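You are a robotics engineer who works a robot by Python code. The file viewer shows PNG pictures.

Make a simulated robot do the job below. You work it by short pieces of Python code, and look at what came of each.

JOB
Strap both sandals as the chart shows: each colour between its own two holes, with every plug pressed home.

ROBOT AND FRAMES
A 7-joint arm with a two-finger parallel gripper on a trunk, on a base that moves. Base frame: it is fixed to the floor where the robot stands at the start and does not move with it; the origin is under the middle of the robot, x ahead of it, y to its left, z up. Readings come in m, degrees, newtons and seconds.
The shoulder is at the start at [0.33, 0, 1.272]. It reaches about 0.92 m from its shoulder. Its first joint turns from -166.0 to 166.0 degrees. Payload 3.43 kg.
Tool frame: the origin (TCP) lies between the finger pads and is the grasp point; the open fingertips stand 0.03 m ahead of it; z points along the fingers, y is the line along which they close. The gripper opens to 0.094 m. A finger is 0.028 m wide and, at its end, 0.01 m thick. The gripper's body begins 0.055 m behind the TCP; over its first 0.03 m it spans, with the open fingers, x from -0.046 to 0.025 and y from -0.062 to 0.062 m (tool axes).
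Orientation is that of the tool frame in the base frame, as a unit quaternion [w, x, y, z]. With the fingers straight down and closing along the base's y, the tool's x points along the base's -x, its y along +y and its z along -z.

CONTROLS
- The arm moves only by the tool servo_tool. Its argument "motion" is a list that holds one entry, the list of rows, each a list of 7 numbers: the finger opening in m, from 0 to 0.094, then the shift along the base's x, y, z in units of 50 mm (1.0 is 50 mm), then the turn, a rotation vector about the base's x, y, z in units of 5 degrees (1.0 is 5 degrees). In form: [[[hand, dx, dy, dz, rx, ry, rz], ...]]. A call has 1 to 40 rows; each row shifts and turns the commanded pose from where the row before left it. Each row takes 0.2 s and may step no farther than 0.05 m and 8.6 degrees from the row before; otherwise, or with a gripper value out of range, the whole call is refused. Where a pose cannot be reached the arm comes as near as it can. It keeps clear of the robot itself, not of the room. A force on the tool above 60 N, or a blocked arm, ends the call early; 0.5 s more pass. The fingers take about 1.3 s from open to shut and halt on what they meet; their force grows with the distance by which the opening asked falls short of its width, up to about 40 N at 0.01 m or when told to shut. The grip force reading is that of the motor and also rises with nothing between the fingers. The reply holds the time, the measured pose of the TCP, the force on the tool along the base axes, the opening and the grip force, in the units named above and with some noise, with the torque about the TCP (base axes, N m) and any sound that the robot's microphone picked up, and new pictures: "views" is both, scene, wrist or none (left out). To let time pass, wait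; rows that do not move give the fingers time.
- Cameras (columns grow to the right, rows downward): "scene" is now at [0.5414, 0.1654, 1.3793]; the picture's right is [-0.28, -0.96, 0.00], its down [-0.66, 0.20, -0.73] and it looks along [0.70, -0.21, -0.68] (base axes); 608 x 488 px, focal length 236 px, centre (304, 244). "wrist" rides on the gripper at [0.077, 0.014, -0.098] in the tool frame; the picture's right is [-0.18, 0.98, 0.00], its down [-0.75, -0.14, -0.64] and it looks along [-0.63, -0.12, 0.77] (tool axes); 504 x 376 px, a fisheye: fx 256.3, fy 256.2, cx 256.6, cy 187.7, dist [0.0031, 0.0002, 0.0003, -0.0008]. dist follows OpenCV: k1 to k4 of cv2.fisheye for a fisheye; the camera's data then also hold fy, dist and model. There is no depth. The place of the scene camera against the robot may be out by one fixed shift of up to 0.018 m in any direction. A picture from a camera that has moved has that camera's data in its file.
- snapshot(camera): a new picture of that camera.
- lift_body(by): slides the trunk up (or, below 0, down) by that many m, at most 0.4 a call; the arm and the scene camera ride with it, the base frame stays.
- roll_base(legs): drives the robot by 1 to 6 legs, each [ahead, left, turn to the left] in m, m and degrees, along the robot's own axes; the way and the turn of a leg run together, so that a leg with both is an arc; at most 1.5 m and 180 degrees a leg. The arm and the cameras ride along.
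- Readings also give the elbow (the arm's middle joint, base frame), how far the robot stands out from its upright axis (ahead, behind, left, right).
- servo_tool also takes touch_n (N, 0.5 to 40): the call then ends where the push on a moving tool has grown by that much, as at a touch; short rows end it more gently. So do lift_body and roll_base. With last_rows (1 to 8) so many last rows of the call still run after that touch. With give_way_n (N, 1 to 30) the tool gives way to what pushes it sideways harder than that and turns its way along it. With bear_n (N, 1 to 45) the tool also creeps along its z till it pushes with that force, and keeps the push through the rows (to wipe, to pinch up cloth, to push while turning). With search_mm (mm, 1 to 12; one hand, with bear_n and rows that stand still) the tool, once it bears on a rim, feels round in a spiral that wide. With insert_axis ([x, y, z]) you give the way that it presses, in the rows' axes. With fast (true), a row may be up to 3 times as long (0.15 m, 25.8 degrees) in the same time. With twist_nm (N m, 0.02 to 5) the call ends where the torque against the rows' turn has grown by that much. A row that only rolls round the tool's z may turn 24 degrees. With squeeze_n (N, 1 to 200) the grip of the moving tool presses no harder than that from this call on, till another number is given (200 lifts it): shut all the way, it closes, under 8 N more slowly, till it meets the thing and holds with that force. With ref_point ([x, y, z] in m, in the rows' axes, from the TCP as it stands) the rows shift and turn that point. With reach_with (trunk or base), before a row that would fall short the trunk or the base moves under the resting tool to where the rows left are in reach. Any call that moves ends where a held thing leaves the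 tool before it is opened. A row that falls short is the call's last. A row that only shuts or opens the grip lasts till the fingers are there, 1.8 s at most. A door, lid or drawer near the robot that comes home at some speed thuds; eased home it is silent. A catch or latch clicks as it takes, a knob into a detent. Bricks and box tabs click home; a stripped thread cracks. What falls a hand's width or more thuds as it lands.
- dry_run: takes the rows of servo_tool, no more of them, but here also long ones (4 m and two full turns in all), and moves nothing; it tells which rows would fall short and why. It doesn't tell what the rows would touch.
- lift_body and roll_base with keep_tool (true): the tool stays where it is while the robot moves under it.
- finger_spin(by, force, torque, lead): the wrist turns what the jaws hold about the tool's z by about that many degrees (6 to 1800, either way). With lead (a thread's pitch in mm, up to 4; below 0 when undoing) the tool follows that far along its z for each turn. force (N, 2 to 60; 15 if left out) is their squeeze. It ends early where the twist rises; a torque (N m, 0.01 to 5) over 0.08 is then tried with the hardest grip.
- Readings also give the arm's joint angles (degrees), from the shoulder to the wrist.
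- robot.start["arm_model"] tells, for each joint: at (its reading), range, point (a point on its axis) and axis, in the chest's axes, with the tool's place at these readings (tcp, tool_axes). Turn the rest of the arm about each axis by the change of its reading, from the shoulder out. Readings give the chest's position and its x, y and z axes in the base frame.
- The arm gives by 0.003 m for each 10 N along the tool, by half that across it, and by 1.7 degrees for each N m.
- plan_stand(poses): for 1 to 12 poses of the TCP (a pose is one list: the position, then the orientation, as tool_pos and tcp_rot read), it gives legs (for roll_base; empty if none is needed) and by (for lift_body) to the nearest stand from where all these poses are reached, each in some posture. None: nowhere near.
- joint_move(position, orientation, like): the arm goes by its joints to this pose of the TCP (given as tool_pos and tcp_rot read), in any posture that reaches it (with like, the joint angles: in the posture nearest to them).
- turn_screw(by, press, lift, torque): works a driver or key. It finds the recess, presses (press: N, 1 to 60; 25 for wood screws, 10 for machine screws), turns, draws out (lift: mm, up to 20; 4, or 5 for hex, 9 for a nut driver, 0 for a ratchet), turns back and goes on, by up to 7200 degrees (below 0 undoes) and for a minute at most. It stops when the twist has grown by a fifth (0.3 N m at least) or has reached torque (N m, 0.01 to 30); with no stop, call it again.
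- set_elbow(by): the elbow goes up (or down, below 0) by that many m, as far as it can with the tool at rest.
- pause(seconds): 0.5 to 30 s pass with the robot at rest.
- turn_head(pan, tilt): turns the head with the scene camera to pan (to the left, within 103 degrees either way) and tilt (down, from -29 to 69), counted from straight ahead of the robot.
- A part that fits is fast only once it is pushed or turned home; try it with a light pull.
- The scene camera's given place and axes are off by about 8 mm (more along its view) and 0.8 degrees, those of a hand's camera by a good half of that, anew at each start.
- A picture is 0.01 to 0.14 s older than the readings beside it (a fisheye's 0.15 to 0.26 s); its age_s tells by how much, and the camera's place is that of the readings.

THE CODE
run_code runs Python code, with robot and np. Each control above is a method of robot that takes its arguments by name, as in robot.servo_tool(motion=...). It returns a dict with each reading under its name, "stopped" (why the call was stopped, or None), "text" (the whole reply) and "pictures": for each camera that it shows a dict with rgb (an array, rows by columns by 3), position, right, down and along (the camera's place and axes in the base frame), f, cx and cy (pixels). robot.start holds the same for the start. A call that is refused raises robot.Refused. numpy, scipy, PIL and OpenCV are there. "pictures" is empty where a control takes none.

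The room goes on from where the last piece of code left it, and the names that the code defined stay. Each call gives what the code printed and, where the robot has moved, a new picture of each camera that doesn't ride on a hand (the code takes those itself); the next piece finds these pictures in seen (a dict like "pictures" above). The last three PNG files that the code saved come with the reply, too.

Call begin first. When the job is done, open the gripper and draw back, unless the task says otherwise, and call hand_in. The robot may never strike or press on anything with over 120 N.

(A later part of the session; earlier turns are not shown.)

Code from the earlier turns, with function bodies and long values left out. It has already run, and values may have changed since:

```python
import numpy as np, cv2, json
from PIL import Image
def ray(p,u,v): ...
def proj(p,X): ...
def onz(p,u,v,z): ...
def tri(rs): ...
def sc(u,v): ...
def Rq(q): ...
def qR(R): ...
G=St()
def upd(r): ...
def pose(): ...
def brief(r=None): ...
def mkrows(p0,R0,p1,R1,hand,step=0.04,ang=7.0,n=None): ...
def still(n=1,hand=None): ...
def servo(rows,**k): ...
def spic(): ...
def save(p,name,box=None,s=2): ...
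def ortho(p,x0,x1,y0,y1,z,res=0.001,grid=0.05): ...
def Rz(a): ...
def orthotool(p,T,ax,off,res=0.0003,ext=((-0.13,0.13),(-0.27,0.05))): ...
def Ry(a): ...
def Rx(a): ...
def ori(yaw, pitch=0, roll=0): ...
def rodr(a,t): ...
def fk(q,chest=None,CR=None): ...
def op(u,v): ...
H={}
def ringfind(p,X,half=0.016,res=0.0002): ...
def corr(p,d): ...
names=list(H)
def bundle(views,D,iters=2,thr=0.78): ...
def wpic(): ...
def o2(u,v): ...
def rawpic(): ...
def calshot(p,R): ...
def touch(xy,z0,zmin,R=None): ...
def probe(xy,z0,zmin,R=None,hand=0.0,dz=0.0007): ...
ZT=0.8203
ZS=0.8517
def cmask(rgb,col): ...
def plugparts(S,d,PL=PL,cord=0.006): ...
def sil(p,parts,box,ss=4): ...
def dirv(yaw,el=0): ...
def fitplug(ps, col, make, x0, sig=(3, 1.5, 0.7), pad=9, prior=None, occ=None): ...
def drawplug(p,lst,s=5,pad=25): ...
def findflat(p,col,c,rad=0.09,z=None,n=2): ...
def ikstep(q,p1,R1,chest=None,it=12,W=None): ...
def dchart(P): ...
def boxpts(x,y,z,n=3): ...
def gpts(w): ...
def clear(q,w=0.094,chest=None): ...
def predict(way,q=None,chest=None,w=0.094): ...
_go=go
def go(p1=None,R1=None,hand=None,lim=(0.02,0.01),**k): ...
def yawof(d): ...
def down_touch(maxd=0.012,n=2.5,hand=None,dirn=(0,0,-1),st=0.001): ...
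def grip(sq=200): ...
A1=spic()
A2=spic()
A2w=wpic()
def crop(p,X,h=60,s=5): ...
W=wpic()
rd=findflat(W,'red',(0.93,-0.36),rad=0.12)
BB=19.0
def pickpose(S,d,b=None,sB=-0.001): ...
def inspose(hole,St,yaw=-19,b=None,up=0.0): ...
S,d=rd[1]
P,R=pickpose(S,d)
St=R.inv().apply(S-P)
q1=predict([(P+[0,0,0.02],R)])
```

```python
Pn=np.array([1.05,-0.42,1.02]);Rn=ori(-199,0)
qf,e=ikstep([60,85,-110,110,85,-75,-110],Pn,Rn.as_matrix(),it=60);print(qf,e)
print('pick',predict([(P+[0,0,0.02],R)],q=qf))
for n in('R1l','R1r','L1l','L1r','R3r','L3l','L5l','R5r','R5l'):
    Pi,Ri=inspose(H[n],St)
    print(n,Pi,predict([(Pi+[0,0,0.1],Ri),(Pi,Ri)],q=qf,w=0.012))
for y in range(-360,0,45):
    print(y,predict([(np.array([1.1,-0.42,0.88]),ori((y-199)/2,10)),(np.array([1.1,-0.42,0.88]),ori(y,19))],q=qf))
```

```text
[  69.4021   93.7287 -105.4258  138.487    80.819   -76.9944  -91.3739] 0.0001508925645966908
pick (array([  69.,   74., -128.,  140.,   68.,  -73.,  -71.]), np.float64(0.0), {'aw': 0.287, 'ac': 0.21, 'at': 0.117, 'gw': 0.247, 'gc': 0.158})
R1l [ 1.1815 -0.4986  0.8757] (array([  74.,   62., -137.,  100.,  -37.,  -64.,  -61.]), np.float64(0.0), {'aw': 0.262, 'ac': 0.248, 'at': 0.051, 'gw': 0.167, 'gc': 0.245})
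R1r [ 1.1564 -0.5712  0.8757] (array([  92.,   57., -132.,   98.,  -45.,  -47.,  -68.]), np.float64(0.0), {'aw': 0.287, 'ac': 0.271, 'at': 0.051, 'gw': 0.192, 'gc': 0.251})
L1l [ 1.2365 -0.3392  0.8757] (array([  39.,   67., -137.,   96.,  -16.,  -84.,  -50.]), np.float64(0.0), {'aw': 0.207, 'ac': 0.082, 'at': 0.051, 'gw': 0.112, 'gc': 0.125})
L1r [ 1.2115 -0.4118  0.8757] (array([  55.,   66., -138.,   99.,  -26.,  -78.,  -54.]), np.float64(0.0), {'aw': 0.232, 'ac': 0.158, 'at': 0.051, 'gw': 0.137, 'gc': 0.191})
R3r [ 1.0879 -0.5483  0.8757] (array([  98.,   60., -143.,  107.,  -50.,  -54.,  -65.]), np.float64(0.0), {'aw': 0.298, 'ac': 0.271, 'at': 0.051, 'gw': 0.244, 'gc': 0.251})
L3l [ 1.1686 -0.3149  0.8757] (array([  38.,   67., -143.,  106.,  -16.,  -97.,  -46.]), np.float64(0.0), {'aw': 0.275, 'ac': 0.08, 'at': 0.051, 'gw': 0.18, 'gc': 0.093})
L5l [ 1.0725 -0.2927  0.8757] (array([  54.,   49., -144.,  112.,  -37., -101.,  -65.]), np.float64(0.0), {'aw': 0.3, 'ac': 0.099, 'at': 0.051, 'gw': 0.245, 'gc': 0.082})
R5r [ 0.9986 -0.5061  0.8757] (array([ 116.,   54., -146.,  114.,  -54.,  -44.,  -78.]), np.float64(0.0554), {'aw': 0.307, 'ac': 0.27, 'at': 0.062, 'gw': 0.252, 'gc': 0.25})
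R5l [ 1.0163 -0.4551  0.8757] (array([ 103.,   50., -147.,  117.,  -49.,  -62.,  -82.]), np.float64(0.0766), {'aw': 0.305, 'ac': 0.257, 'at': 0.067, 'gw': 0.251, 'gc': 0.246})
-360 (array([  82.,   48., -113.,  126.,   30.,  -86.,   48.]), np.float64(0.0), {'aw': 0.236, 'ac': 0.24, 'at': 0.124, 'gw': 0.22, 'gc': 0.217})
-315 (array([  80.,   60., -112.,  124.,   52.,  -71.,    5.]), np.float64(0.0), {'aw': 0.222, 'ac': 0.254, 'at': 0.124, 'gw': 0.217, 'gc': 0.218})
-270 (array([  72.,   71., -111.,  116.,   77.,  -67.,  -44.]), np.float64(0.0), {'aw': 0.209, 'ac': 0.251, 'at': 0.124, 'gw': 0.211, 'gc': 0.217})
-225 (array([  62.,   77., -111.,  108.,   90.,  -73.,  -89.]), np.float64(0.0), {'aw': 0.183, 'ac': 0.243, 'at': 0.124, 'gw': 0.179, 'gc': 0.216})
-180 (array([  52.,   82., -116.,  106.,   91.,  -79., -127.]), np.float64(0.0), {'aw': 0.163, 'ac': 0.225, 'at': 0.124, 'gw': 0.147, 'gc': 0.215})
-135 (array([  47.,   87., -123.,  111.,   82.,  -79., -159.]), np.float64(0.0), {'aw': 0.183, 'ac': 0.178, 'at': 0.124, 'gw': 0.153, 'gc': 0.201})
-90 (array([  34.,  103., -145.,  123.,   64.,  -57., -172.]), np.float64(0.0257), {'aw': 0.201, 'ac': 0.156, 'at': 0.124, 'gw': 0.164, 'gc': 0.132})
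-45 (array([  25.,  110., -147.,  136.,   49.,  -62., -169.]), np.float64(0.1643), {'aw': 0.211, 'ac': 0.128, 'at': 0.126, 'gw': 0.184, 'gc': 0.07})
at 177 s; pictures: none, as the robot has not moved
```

```python
def jclear(q0,q1):
    m={}
    for t in np.linspace(0,1,30):
        for k,v in clear(np.array(q0)*(1-t)+np.array(q1)*t).items(): m[k]=round(float(min(m.get(k,9),v)),3)
    return m
def jmove(p,R,like):
    q1,e=ikstep(like,np.array(p),R.as_matrix(),it=80);m=jclear(G.last['joint angles'],q1);print(q1.round(0),e,m)
    assert e<1e-3 and min(m.values())>0.04
    r=upd(robot.joint_move(position=[float(x) for x in p],orientation=qR(R),like=[float(x) for x in q1]));brief();return r
go([1.0,-0.5,1.12],ori(-199,0))
jmove([1.0,-0.5,1.12],ori(-199,0),[80,95,-95,135,95,-85,-95])
r=upd(robot.lift_body(by=-0.08));brief();print(G.last['elbow'],G.last['chest position'])
```

```text
t 179.6 pos [1.0015, -0.501, 1.1178] F [0.4, 0.5, 0.1] w 0.0268 gf 0.1 J [85.1, 96.9, -89.7, 120.2, -83.6, 86.6, 54.0] stop None
[  88.   99.  -87.  144.   97.  -85. -105.] 3.5701395223119233e-07 {'aw': 0.253, 'ac': 0.342, 'at': 0.368, 'gw': 0.157, 'gc': 0.239}
t 188.4 pos [1.0006, -0.4997, 1.1192] F [-0.7, -0.8, -0.7] w 0.0268 gf 0.1 J [87.6, 99.1, -87.8, 143.7, 97.1, -83.9, -105.0] stop None
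t 189.9 pos [1.0005, -0.5012, 1.0414] F [0.3, 0.1, 0.4] w 0.0268 gf 0.0 J [87.6, 99.2, -87.8, 143.6, 97.1, -83.9, -105.1] stop None
[0.7314, -0.7135, 1.2764] [0.6796, -0.3493, 1.2155]
at 190 s; pictures: scene
```

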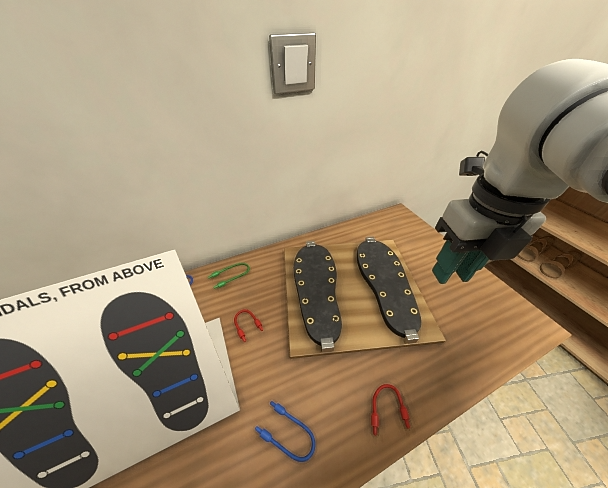

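```python
r=upd(robot.roll_base(legs=[[-0.07,0,0]],keep_tool=True));brief()
def nearest(lst,S): return min(lst,key=lambda m:np.linalg.norm(m[0][:2]-np.array(S[:2])))
def refit(W,col,S,d,sig=(2,1,0.7)):
    mk=lambda x:(S+[x[0]*1e-3,x[1]*1e-3,0],Rz(3*x[2]).apply(d))
    x,e=fitplug([W],col,mk,[0,0,0],sig=sig);print('refit',x,'e %.3f'%e);return mk(x)
S,d=rd[1];P,R=pickpose(S,d)
go(P+[0,0,0.08],R,hand=0.028)
go(P+[0,0,0.014],R,hand=0.028,fix=2)
W=wpic();S,d=refit(W,'red',S,d);save(drawplug(W,[(S,d)],pad=50),'a.png',s=1)
```

```text
t 192.0 pos [0.9987, -0.5005, 1.0385] F [-0.2, 0.1, 0.0] w 0.0268 gf 0.1 J [78.1, 98.5, -89.6, 131.3, 96.6, -84.7, -107.9] stop None
t 194.2 pos [0.9183, -0.3352, 0.9345] F [-0.6, -0.9, -0.2] w 0.0274 gf 0.1 J [63.8, 86.8, -102.2, 139.8, 96.6, -78.7, -72.7] stop None
t 196.5 pos [0.9184, -0.3343, 0.8674] F [0.5, -0.1, -0.2] w 0.0274 gf 0.0 J [62.9, 80.8, -112.1, 135.2, 86.6, -75.9, -74.9] stop None
refit [ 0.1525 -0.7188 -0.2785] e 0.054
at 197 s; pictures: scene, a.png
```

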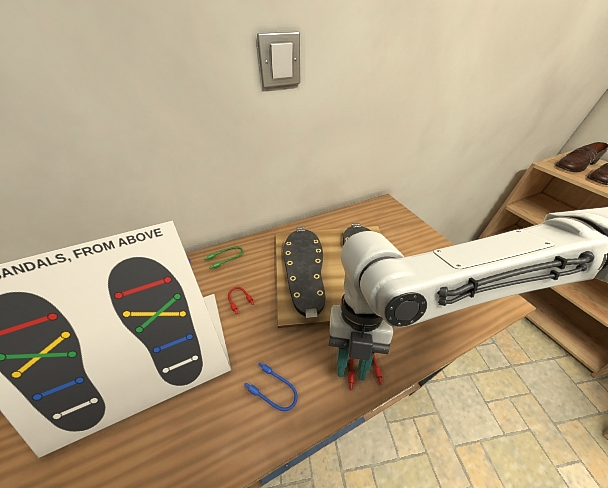

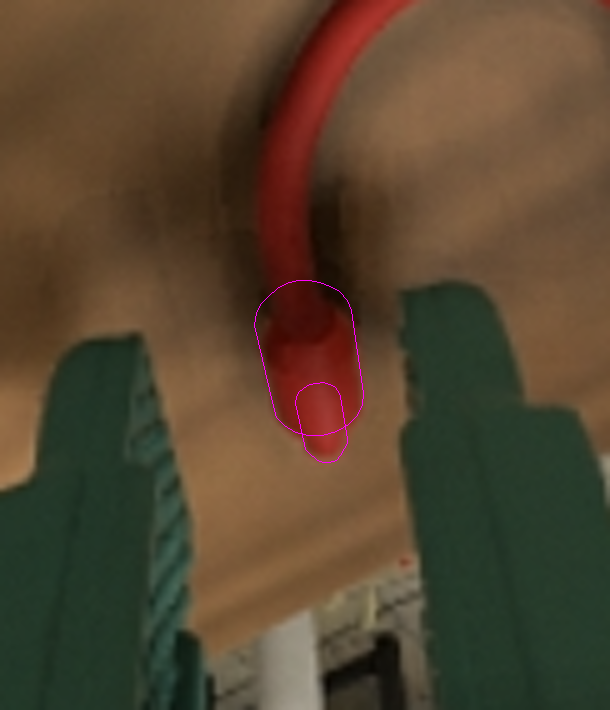

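```python
def mf(r=None):
    r=r or G.last; return np.array(r.get('mean force',r['wrist_force']))
def lowpick(S,d,b=None,sB=-0.001,hand=0.028):
    P,R=pickpose(S,d,b,sB)
    _go(P+[0,0,0.002],R,hand=hand,fix=3,step=0.004,quiet=True)
    r=down_touch(0.006,2.5,st=0.0005);r=servo(still(3))
    p,Rm=pose();print('touch: err mm',(p-P)*1000,'along',(p-P)@d*1000,mf())
    grip();p2,R2=pose();print('grip w',G.last['gripper_width'],'err',(p2-P)*1000,mf())
    St=R2.inv().apply(S-p2);St[1]=0;dt=R2.inv().apply(d)
    G.St,G.dt=St,dt;print('St',St*1000,dt)
lowpick(S,d)
go(pose()[0]+[0,0,0.1],step=0.015)
W=wpic();p,R=pose()
save(drawplug(W,[(p+R.apply(G.St),R.apply(G.dt))],pad=50),'a.png',s=1)
```

```text
touch: err mm [ 0.0481  1.2651 -0.4235] along 0.6650434394479969 [-0.64  0.23  1.33]
grip w 0.0102 err [ 0.2481  1.1651 -0.5235] [0.13 0.14 0.95]
St [-13.698    0.      32.6306] [-0.9456 -0.0049  0.3252]
t 206.5 pos [0.9181, -0.3345, 0.9551] F [-0.6, 0.2, -1.1] w 0.0102 gf 40.1 J [64.1, 87.1, -99.8, 140.2, 98.8, -79.9, -72.1] stop None
at 207 s; pictures: scene, a.png
```

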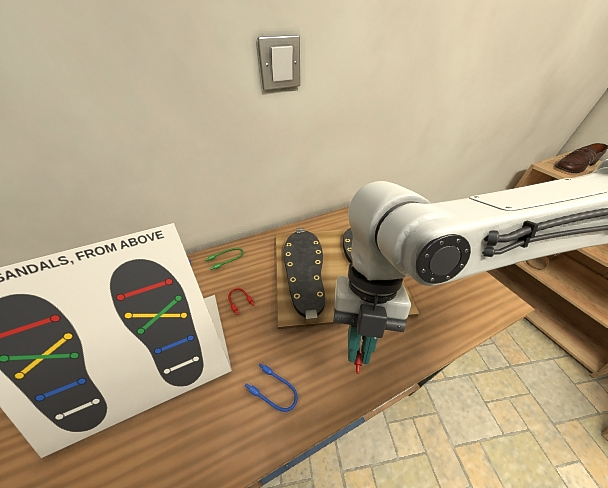

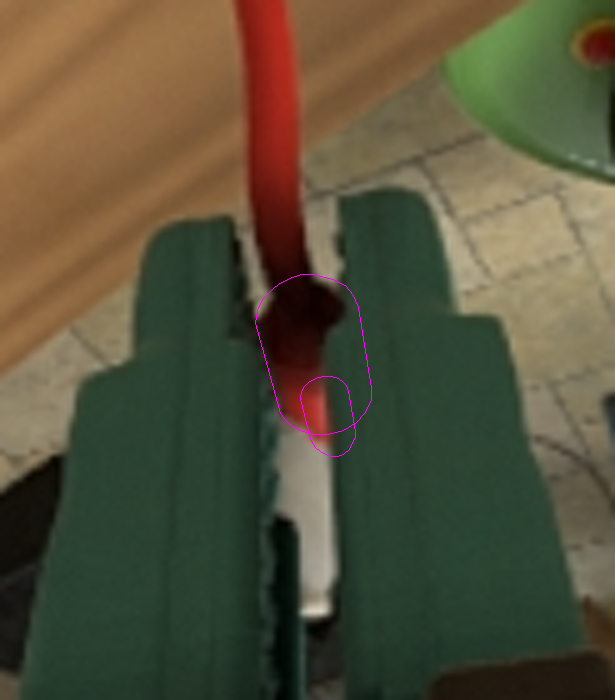

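```python
p=seen['scene'];print(p['position'])
for tgt,Rr in(([1.0,-0.22,1.17],ori(-120,-71)),([1.0,-0.25,1.15],ori(-290,19)),([1.03,-0.25,1.15],ori(-290,0))):
    print(predict([(np.array([1.03,-0.35,1.1]),ori(-199,0)),(np.array(tgt),Rr)]))
```

```text
[ 0.8116 -0.1977  1.3262]
(array([  56.,   47.,  -60.,  146.,   72.,  -70., -171.]), np.float64(0.0717), {'aw': 0.3, 'ac': 0.23, 'at': 0.058, 'gw': 0.257, 'gc': 0.121})
(array([ 58., 111., -77., 137., 110., -65.,  11.]), np.float64(0.0), {'aw': 0.3, 'ac': 0.228, 'at': 0.215, 'gw': 0.257, 'gc': 0.145})
(array([ 44., 118., -84., 124., 116., -80.,   9.]), np.float64(0.0001), {'aw': 0.3, 'ac': 0.197, 'at': 0.215, 'gw': 0.257, 'gc': 0.137})
at 207 s; pictures: none, as the robot has not moved
```

```python
go([1.03,-0.35,1.1],ori(-199,0),quiet=True)
go([0.99,-0.26,1.22],ori(-290,0))
r=upd(robot.turn_head(pan=-20,tilt=35));servo(still(4))
A=spic();T=pose();print(A['position'],T[0])
save(orthotool(A,T,'x',0.0,res=0.00012,ext=((-0.06,0.06),(-0.01,0.11))),'a.png',s=1)
W=wpic();p,R=pose()
im=cv2.resize(W['rgb'],None,fx=8,fy=8,interpolation=cv2.INTER_CUBIC)
for sy in(-1,1):
    for x in(-0.014,0.014):
        for y,z in((0.0051,0.03),(0.0151,0.03),(0.0051,0.0),(0.0051,-0.03)):
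            u=(proj(W,p+R.apply([x,sy*y,z]))+0.5)*8-0.5;cv2.circle(im,(int(u[0]),int(u[1])),3,(255,255,0),-1)
save(im[800:2000,1600:2600],'b.png',s=1)
```

```text
t 211.6 pos [0.9883, -0.26, 1.2184] F [-0.3, -0.6, -0.1] w 0.0102 gf 40.0 J [47.9, 113.6, -65.7, 125.3, 122.9, -94.6, 13.5] stop None
[ 0.8242 -0.193   1.3366] [ 0.9887 -0.26    1.2185]
at 214 s; pictures: scene, a.png, b.png
```

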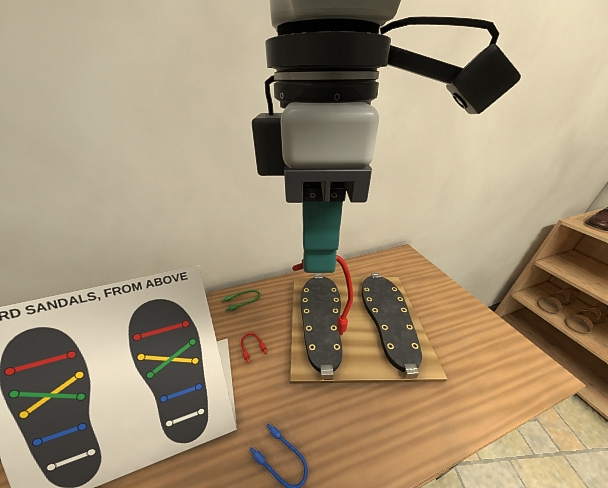

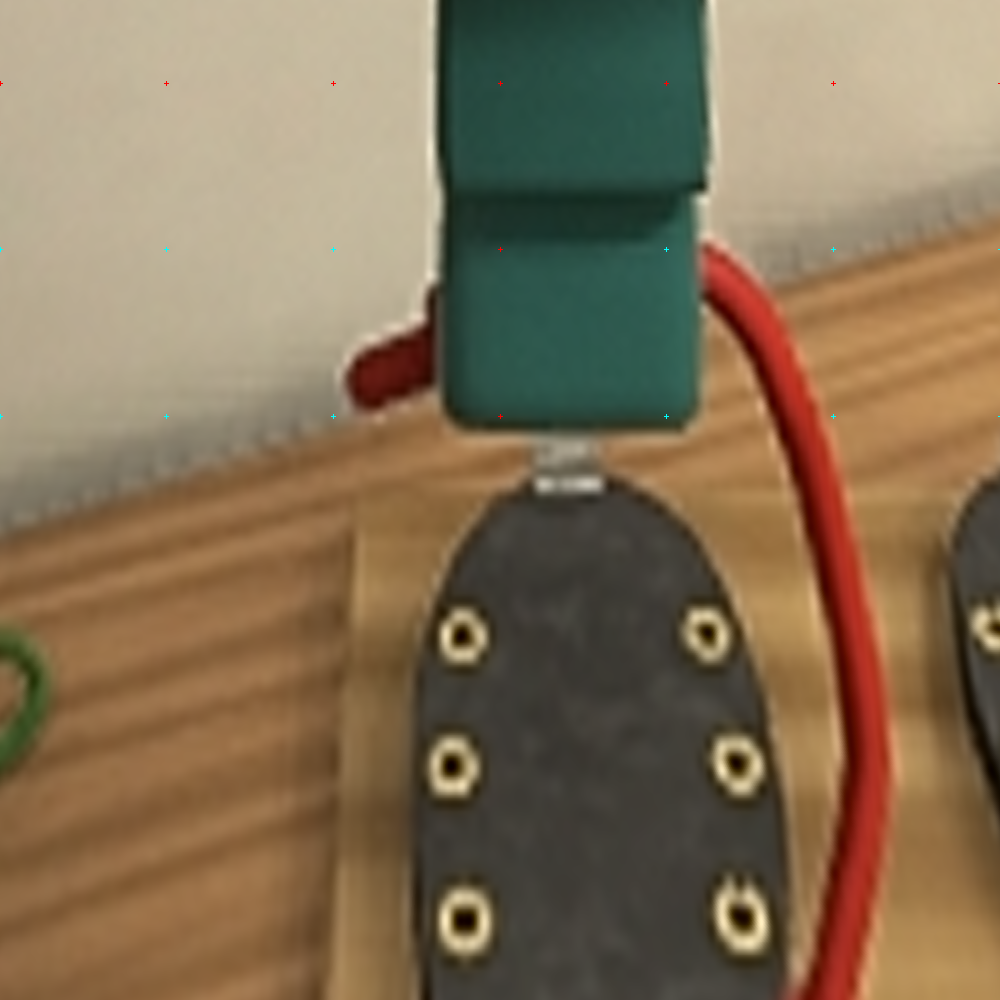

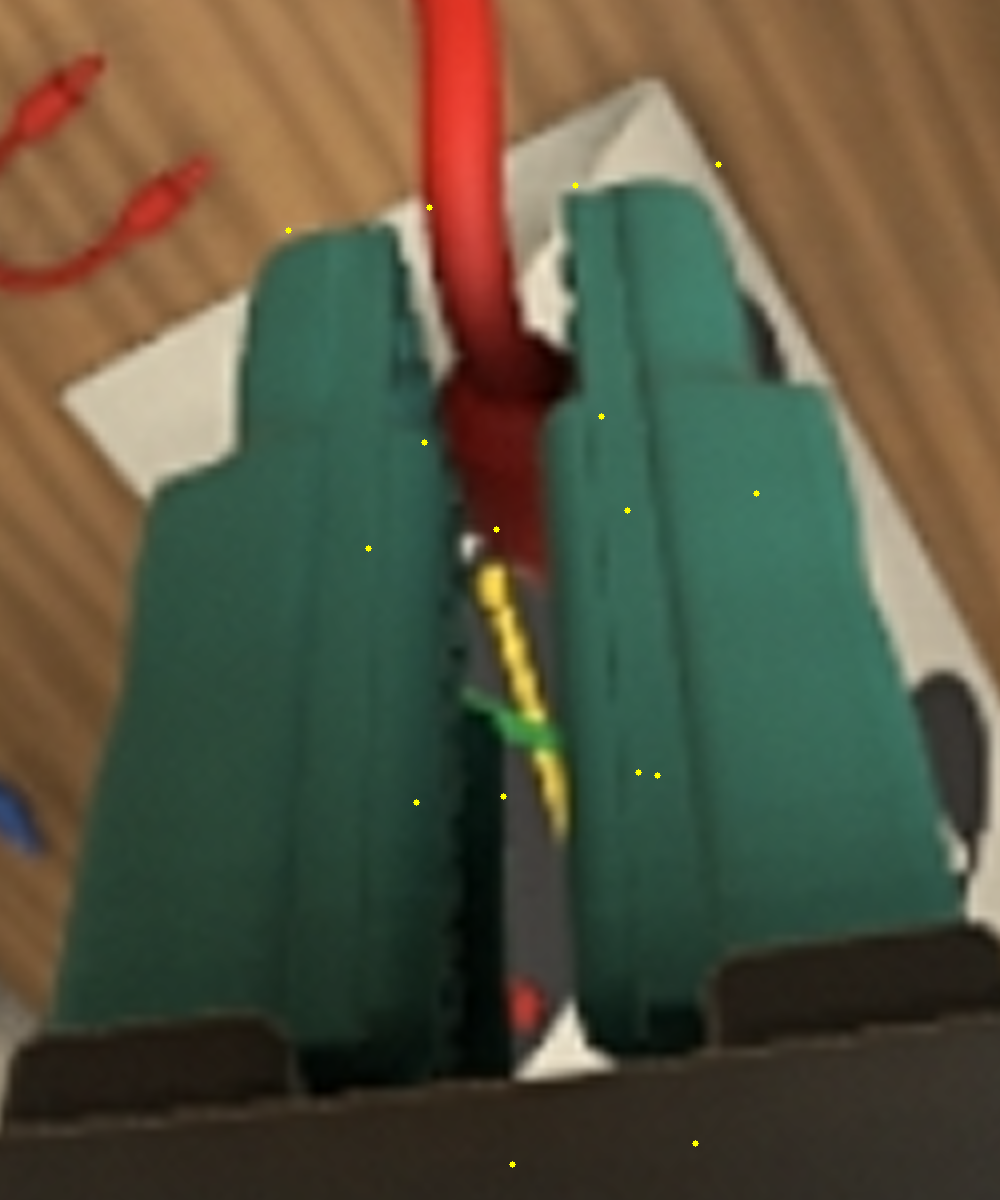

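```python
UA=dirv(-19.2);UL=dirv(70.8)   # toward toe, toward left
def fingermask(rgb):
    a=rgb.astype(np.float32)+3;s=a.sum(-1);r,g,b=a[...,0]/s,a[...,1]/s,a[...,2]/s
    m=((g>0.37)&(r<0.29)&(b>0.29)&(g>b)).astype(np.uint8)
    m=cv2.morphologyEx(m,cv2.MORPH_OPEN,np.ones((3,3),np.uint8))
    return cv2.dilate(m,np.ones((3,3),np.uint8)).astype(np.float32)
def inhand(W,col,show=None):
    p,R=W['pose'];St,dt=G.St,G.dt;ey=np.array([0,1.,0])
    mk=lambda x:(p+R.apply(St+x[0]*1e-3*ey+x[1]*1e-3*dt),R.apply(dt))
    x,e=fitplug([W],col,mk,[-1,0],sig=(1.5,0.7),occ=[fingermask(W['rgb'])]);print('inhand',x,e)
    if show: save(drawplug(W,[mk(x)],s=8,pad=30),show,s=1)
    return x
inhand(W,'red','c.png')
go([1.08,-0.45,1.08],ori(-199,0),quiet=True)
land=(H['R1l']+H['R1r'])/2-0.05*UA
Pi,Ri=inspose(land-0.028*UA,G.St,up=0.10)
go(Pi,Ri,ang=5);servo(still(5))
r=upd(robot.turn_head(pan=-40,tilt=50))
W=wpic();save(W,'a.png');A=spic();save(crop(A,land+[0,0,0.05],70,6),'b.png',s=1)
```

```text
inhand [-0.6233 -0.0292] 0.16712035
t 220.7 pos [1.097, -0.5064, 0.9753] F [-0.7, -0.4, -0.1] w 0.01 gf 40.2 J [83.9, 67.2, -121.5, 127.5, -20.4, -70.2, -87.6] stop None
at 223 s; pictures: scene, c.png, a.png, b.png
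```

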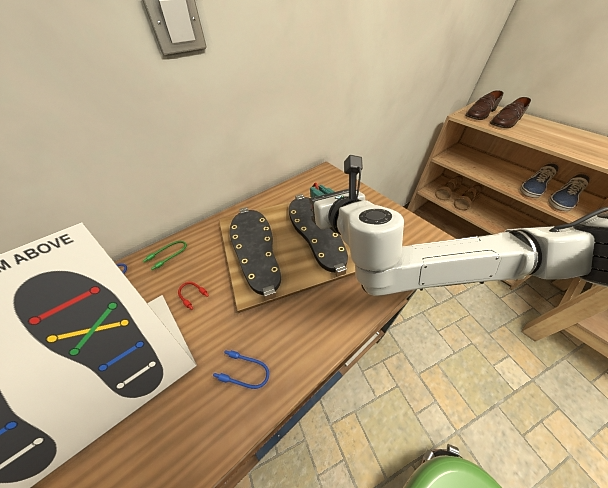

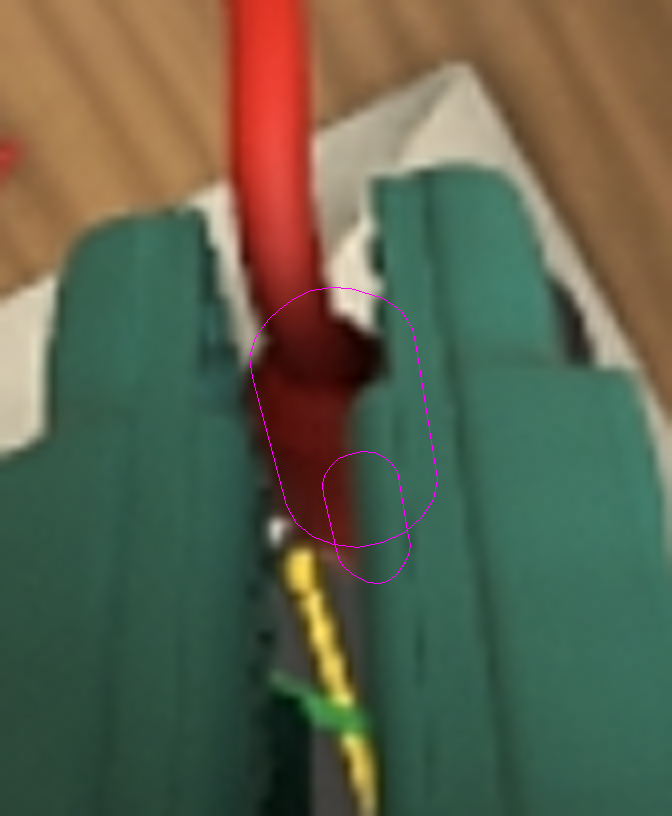

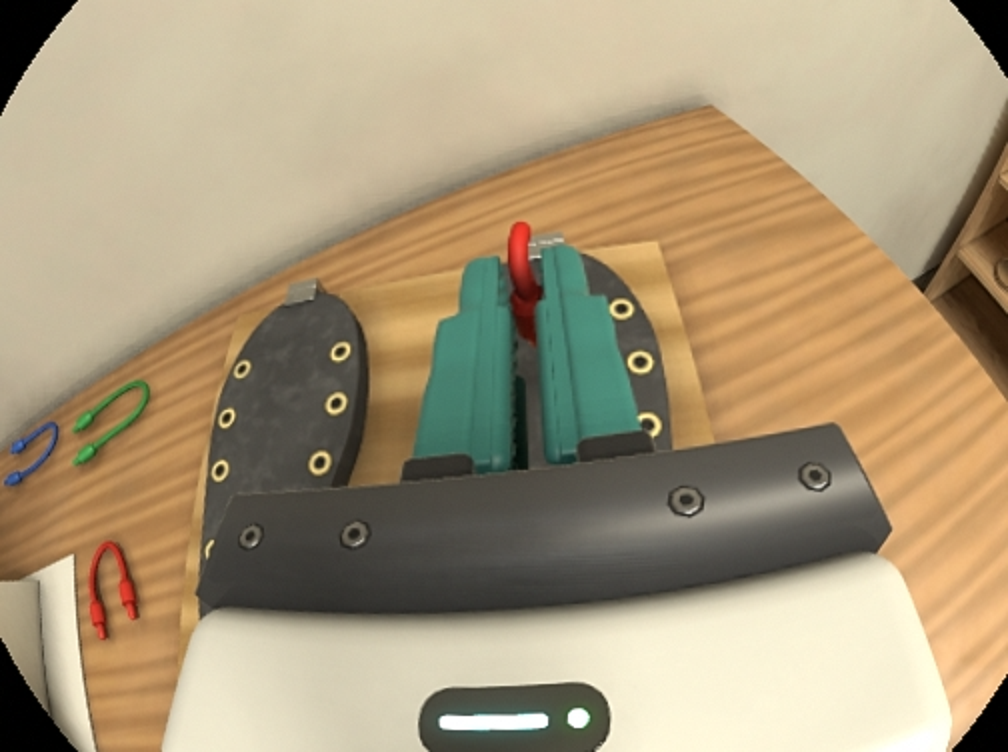

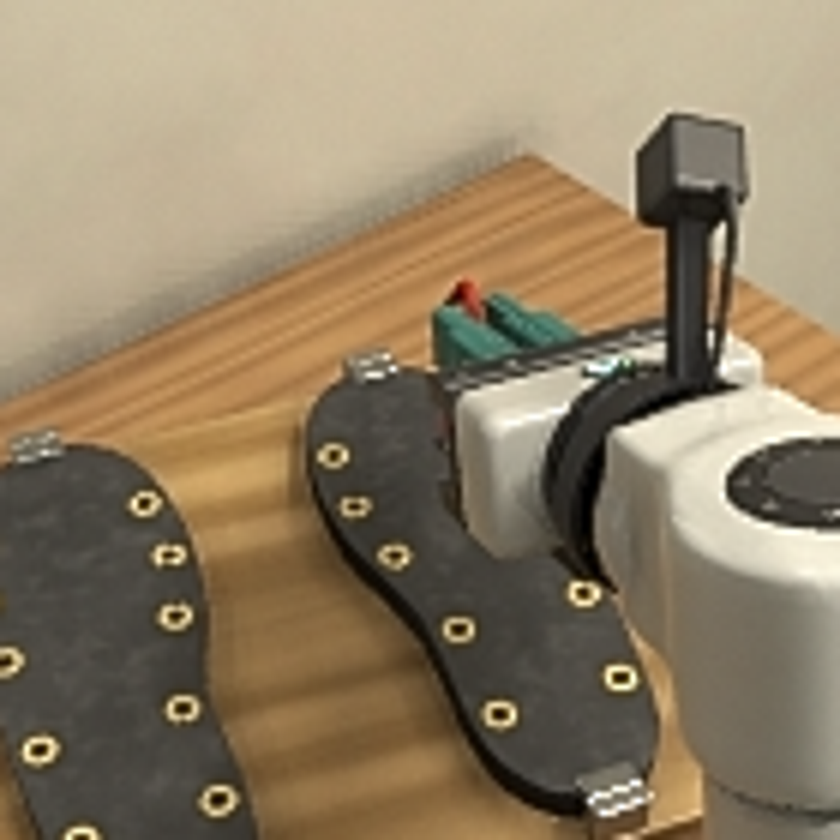

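```python
G.St[1]=-0.0015
def shoulder(): p,R=pose();return p+R.apply(G.St)
def goS(xy,up,yaw=-19,**k):
    Pi,Ri=inspose(xy,G.St,yaw=yaw,up=up);return go(Pi,Ri,**k)
def holecheck(W,excl=()):
    e=[]
    for n in names:
        if n in excl: continue
        f=ringfind(W,H[n],half=0.013)
        if f and f[2]>0.82:e.append(f[0]-H[n])
    e=np.array(e).reshape(-1,3)
    if len(e):print('rings',len(e),np.median(e,0)*1000,e.std(0)*1000)
    return np.median(e,0) if len(e) else np.zeros(3)
goS(land-0.028*UA,0.06,step=0.01)
W=wpic();holecheck(W);a=W['rgb'][60:260,130:400]
goS(H['R1l'],0.03,step=0.01)
goS(H['R1l'],0.018,step=0.005,fix=2)
W=wpic();off=holecheck(W);save(np.hstack([a,W['rgb'][60:260,130:400]]),'a.png',s=3)
print(shoulder()-H['R1l'])
A=spic();save(crop(A,land+[0,0,0.0],50,8),'b.png',s=1)
```

```text
t 224.6 pos [1.0953, -0.5099, 0.9336] F [-0.4, 0.6, 0.6] w 0.0101 gf 40.2 J [85.0, 64.3, -125.1, 122.6, -25.0, -66.7, -85.0] stop None
rings 10 [0.2143 0.3589 0.    ] [0.0721 0.1434 0.    ]
t 227.3 pos [1.1814, -0.501, 0.9077] F [0.8, -0.2, -0.7] w 0.0101 gf 39.9 J [72.0, 61.6, -117.6, 106.0, -22.5, -62.0, -82.4] stop None
t 230.1 pos [1.181, -0.4997, 0.8935] F [-0.4, -0.3, -0.3] w 0.0101 gf 40.0 J [71.7, 60.5, -118.5, 103.7, -24.1, -61.0, -81.5] stop None
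rings 7 [-0.2311  0.3137  0.    ] [0.1477 0.1219 0.    ]
[-0.0007  0.0003  0.018 ]
at 230 s; pictures: scene, a.png, b.png
```

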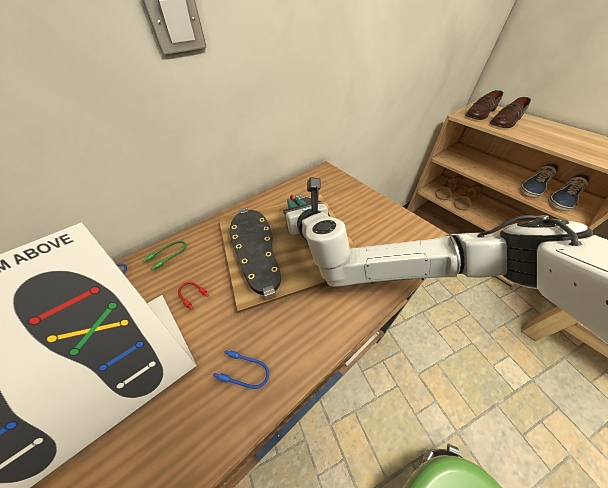

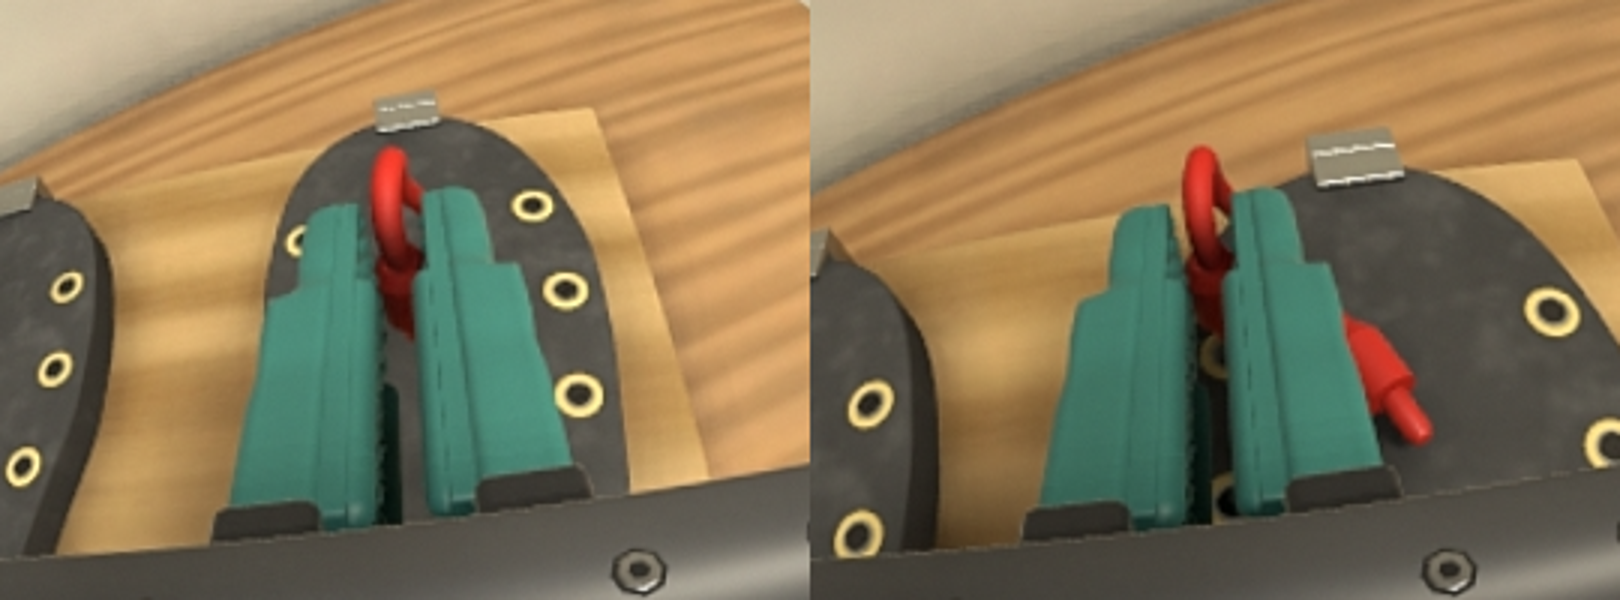

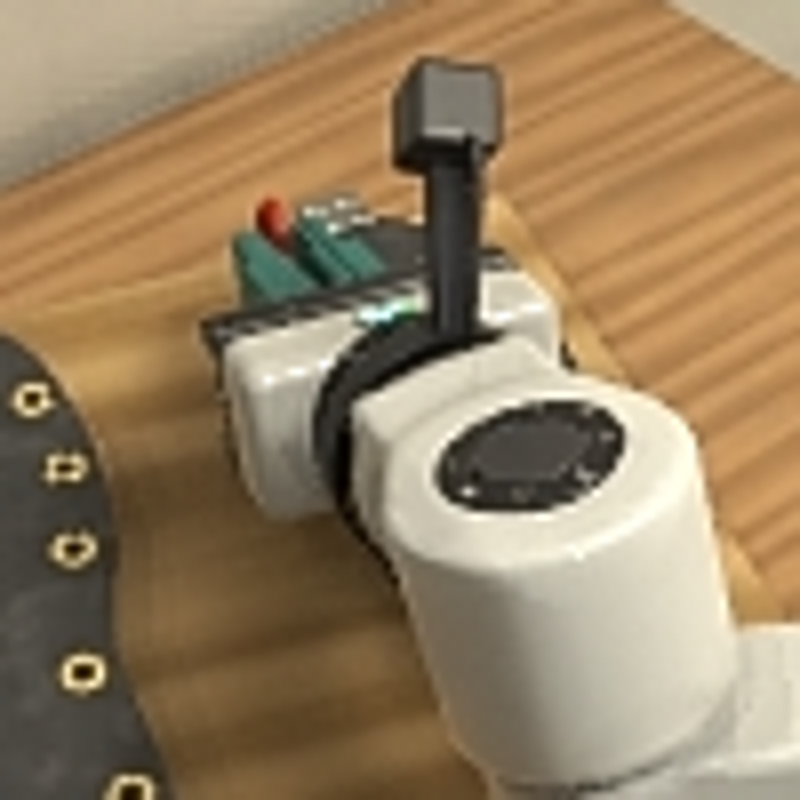

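```python
def rel(X,n): 
    v=np.array(X)-H[n];return np.array([v@UA,v@UL,v[2]])*1000
for u,v in((1395,393),(1422,436),(1345,330)):
    print(rel(onz(W,130+(u-810)/3,60+v/3,ZS+0.006),'R1l'))
print(rel(onz(W,130+(1225-810)/3,60+195/3,ZS+0.03),'R1l'))
```

```text
[-19.3849 -33.8881   5.8361]
[-29.9706 -37.5644   5.8361]
[ -2.2873 -26.0133   5.8361]
[19.7255 -4.2363 29.8361]
at 230 s; pictures: none, as the robot has not moved
```

```python
def srel(n): 
    v=rel(shoulder(),n);return v
def stat(n,tag=''):
    r=G.last;print(tag,'S',srel(n).round(1),'F',mf(),'T',r['wrist_torque'],'w',r['gripper_width'],r['stopped'] and r['stopped'][:70],[l for l in r['text'].split('\n') if 'sound' in l or 'click' in l or 'heard' in l])
goS(H['R1l']+off,0.015,step=0.004,fix=3,quiet=True);stat('R1l')
r=down_touch(0.014,4,st=0.0005);stat('R1l');print(r['text'])
servo(still(4));stat('R1l')
W=wpic();save(W['rgb'][90:230,200:360],'a.png',s=6)
```

```text
S [-0.8 -0.2 14.4] F [-0.08  0.07  0.23] T [-0.01, -0.01, 0.03] w 0.0101 None []
 S [-2.  -2.2 11. ] F [1.  1.4 1.2] T [-0.01, 0.0, 0.05] w 0.0101 stopped in row 9: the force on the tool changed by as much as was aske []
time_s: 235.5
tool_pos: [1.1789, -0.5017, 0.8864]
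tcp_rot: [0.095, 0.803, -0.134, 0.573]
wrist_force: [1.0, 1.4, 1.2]
wrist_torque: [-0.01, 0.0, 0.05]
gripper_width: 0.0101
grip_force: 40.2
joint angles: [72.2, 59.9, -118.9, 103.1, -25.1, -60.1, -80.7]
elbow: [0.7331, -0.6362, 1.0139]
joints allow a turn about the tool's z of: [320.0, -130.0]
trunk travel left (down, up): [-0.409, 0.201]
robot x, y, heading: [0.2761, -0.3486, 0.1]
stands out: [0.939, 0.45, 0.346, 0.368]
chest position: [0.6075, -0.3507, 1.2132]
chest axes: [[1.0, 0.0002, -0.0001], [-0.0002, 1.0, 0.0], [0.0001, 0.0, 1.0]]
head pan, tilt: [-39.9, 49.9]
stopped in row 9: the force on the tool changed by as much as was asked; the commanded pose now lies on the row's line, as far along as the tool got
 S [-2.  -2.3 11. ] F [-0.2   1.43  1.32] T [0.01, -0.07, 0.04] w 0.0101 None []
at 236 s; pictures: scene, a.png
```

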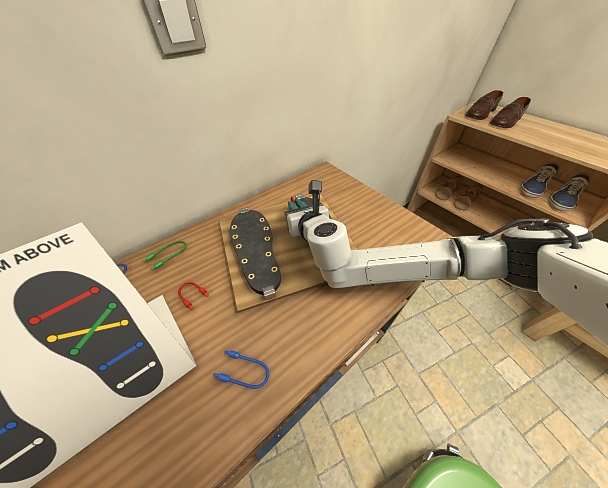

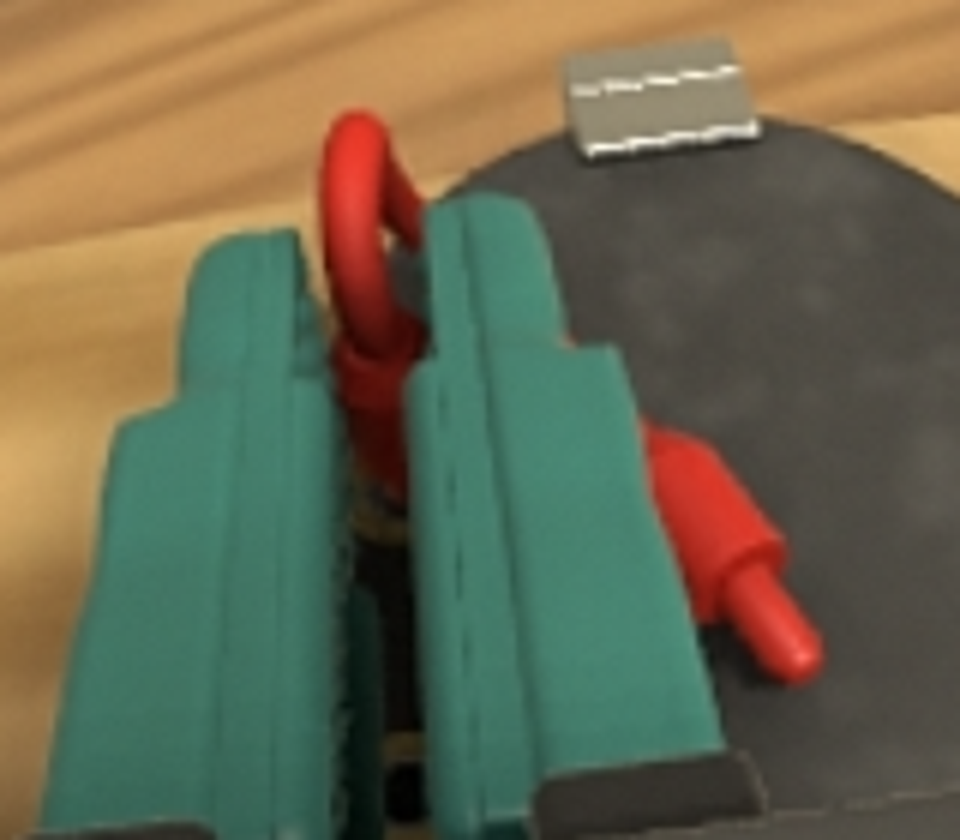

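```python
def nudge(v,n=3,**k):
    return servo([[G.hand,*[float(x)/0.05 for x in v],0,0,0]]+still(n),**k)
tgt=H['R1l']+off
for i in range(14):
    e=tgt-shoulder();e[2]=0
    dz=-0.001 if np.linalg.norm(e)<0.0015 else 0
    nudge(e*0.6+[0,0,dz]);stat('R1l')
    if np.linalg.norm(mf())>8: break
```

```text
S [ 0.1 -0.1 10.3] F [-1.83  1.04  1.22] T [0.03, 0.03, 0.01] w 0.0101 None []
 S [ 0.1 -0.  10.3] F [-0.63  0.45  1.59] T [0.01, -0.04, 0.02] w 0.0101 None []
 S [-0.4  0.5 10.8] F [1.19 1.15 1.79] T [0.02, -0.09, 0.04] w 0.0101 None []
 S [ 0.2  1.  10. ] F [0.3  1.23 2.83] T [0.01, -0.06, 0.01] w 0.0101 None []
 S [ 0.2  1.  10. ] F [0.59 0.68 3.32] T [0.0, -0.08, 0.04] w 0.0101 None []
 S [-1.8  1.   8.4] F [1.76 2.17 4.34] T [0.04, -0.15, 0.07] w 0.0101 None []
 S [-1.3  0.6  7.1] F [0.41 3.12 3.01] T [0.09, -0.11, 0.08] w 0.0101 None []
 S [-1.2  0.6  7.2] F [-1.08  4.65  4.16] T [0.15, -0.06, 0.13] w 0.0101 None []
 S [-0.2  0.2  7.2] F [-2.09  4.15  6.01] T [0.11, -0.07, 0.08] w 0.0101 None []
 S [-1.7  1.   6.5] F [-0.33  2.81  6.75] T [0.05, -0.18, 0.11] w 0.0101 None []
 S [-1.5  1.   6.3] F [-4.22  4.37  6.67] T [0.11, -0.03, 0.07] w 0.0101 None []
at 246 s; pictures: scene
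```

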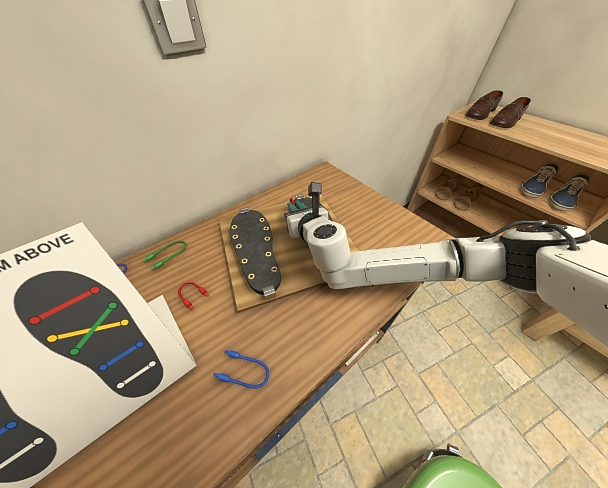

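```python
a=wpic()['rgb'][110:210,215:315]
for i in range(14):
    F=mf();e=np.clip(F*0.00018,-0.001,0.001);e[2]=0
    dz=-0.001 if np.hypot(*F[:2])<4 else -0.0003
    nudge(e+[0,0,dz]);stat('R1l')
    if mf()[2]>20: break
W=wpic();save(np.hstack([a,W['rgb'][110:210,215:315]]),'a.png',s=7)
```

```text
S [-1.6  0.9  6.2] F [-2.71  4.13  6.78] T [0.09, -0.09, 0.07] w 0.0101 None []
 S [-1.7  1.   6.1] F [1.17 3.69 7.67] T [0.1, -0.22, 0.1] w 0.0101 None []
 S [0.3 1.  7.3] F [-0.16  3.87  7.93] T [0.04, -0.16, 0.12] w 0.0101 None []
 S [0.3 1.  7.3] F [-0.24  3.77  7.71] T [0.05, -0.18, 0.13] w 0.0101 None []
 S [0.4 1.  7.4] F [0.23 3.68 5.63] T [0.06, -0.14, 0.07] w 0.0101 None []
 S [0.4 1.1 7.4] F [-0.57  3.75  4.5 ] T [0.08, -0.1, 0.09] w 0.0101 None []
 S [0.4 1.  7.4] F [-0.34  3.48  1.5 ] T [0.11, -0.06, 0.09] w 0.0101 None []
 S [0.4 1.1 7.4] F [-0.97  3.91  1.72] T [0.16, 0.01, 0.11] w 0.0101 None []
 S [0.4 0.9 7.4] F [ 1.11  2.83 -0.86] T [0.11, -0.02, 0.12] w 0.0101 None []
 S [0.4 0.9 7.4] F [ 0.41  2.87 -0.87] T [0.12, -0.01, 0.09] w 0.0101 None []
 S [0.4 1.  7.6] F [-2.9  0.2 -1.6] T [0.04, 0.2, -0.01] w 0.0101 stopped in row 2: the arm was blocked (forearm on something outside);  []
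 S [0.5 1.1 7.6] F [-3.54 -0.78  1.74] T [-0.09, 0.07, -0.08] w 0.0101 None []
 S [0.6 1.1 7.6] F [-2.92 -1.47 -3.32] T [-0.04, 0.16, -0.09] w 0.0101 None []
 S [0.5 1.1 8.1] F [-2.66 -2.91 -3.99] T [-0.09, 0.21, -0.05] w 0.0101 None []
at 259 s; hardest press of base, trunk or arm so far: 70 N; pictures: scene, a.png
```

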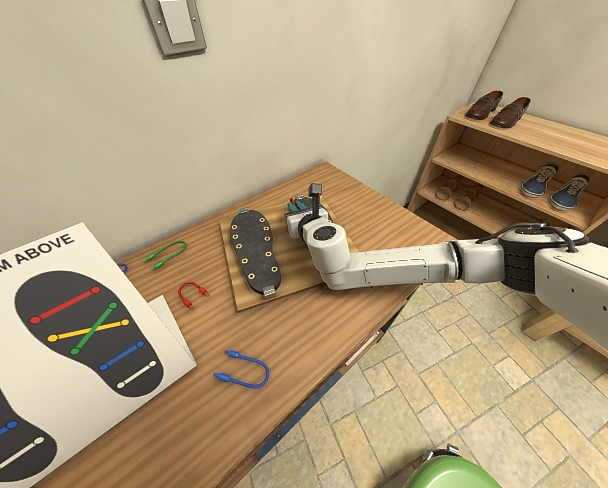

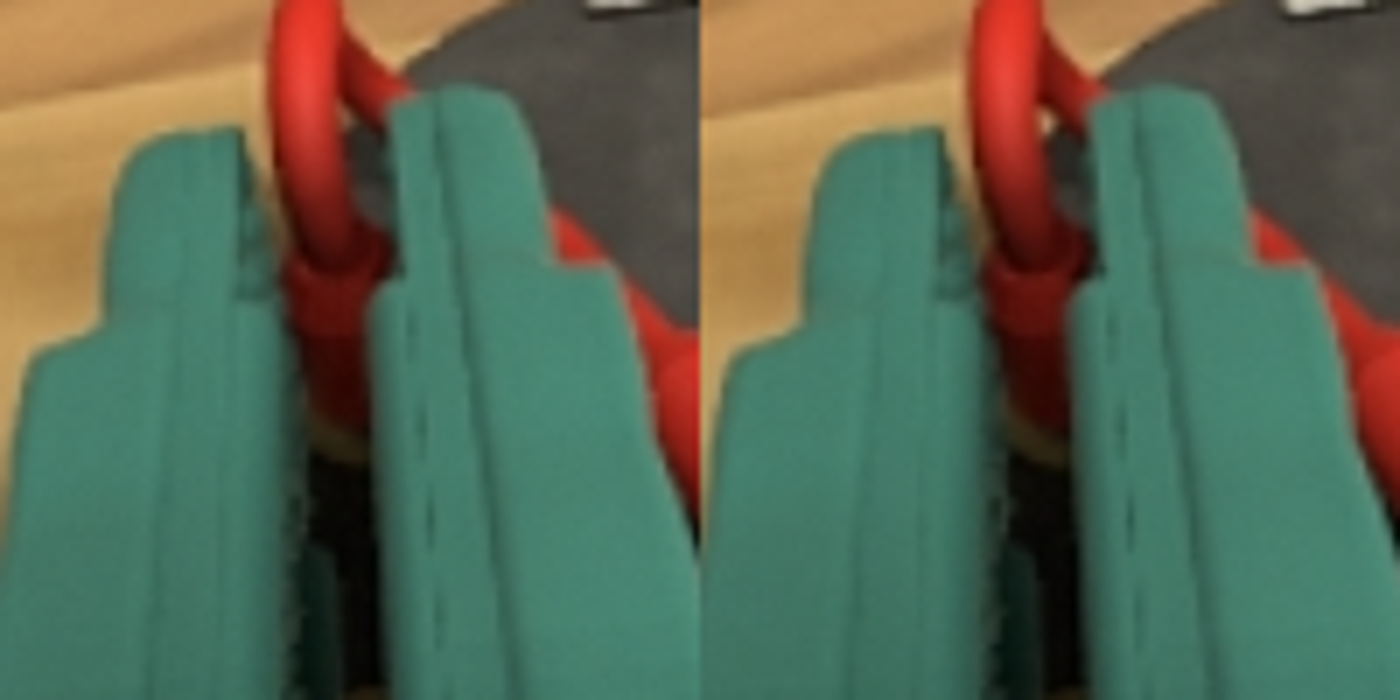

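```python
p,R,pts,axs=fk(G.last['joint angles']);print(pts,axs[5]);print('forearm end',pts[5]-0.0646*axs[5])
for i in range(3):
    nudge([0,0,0.003]);stat('R1l')
go(pose()[0]+[0,0,0.02],step=0.005);stat('R1l')
W=wpic();holecheck(W);save(W,'a.png')
A=spic();save(crop(A,[1.02,-0.5,0.87],80,5),'b.png',s=1)
```

```text
[[ 0.6068 -0.349   1.3144]
 [ 0.6069 -0.349   1.2144]
 [ 0.6361 -0.4396  1.1568]
 [ 0.7325 -0.6322  1.0069]
 [ 0.8204 -0.5887  0.9531]
 [ 0.9967 -0.4368  0.9466]
 [ 1.0597 -0.4584  0.9248]] [0.3458 0.0643 0.9361]
forearm end [ 0.9744 -0.441   0.8861]
 S [-1.  -1.   7.2] F [-0.15 -3.75 -3.62] T [-0.08, 0.1, -0.12] w 0.0101 None []
 S [-0.9 -1.   7.3] F [-0.18  2.43 -2.2 ] T [0.11, 0.11, 0.08] w 0.0101 None []
 S [0.3 0.4 7.9] F [-0.53  2.67 -2.74] T [0.1, 0.09, 0.07] w 0.0101 None []
t 263.5 pos [1.1808, -0.4995, 0.9031] F [-0.5, -0.3, -0.2] w 0.0101 gf 39.9 J [72.4, 60.9, -117.9, 105.4, -24.0, -61.3, -81.6] stop None
 S [-0.7  0.7 27.9] F [ 0.01 -0.13 -0.24] T [0.01, 0.02, 0.02] w 0.0101 None []
rings 6 [-1.7395  1.275   0.    ] [0.1756 0.2694 0.    ]
at 264 s; hardest press of base, trunk or arm so far: 70 N; pictures: scene, a.png, b.png
```

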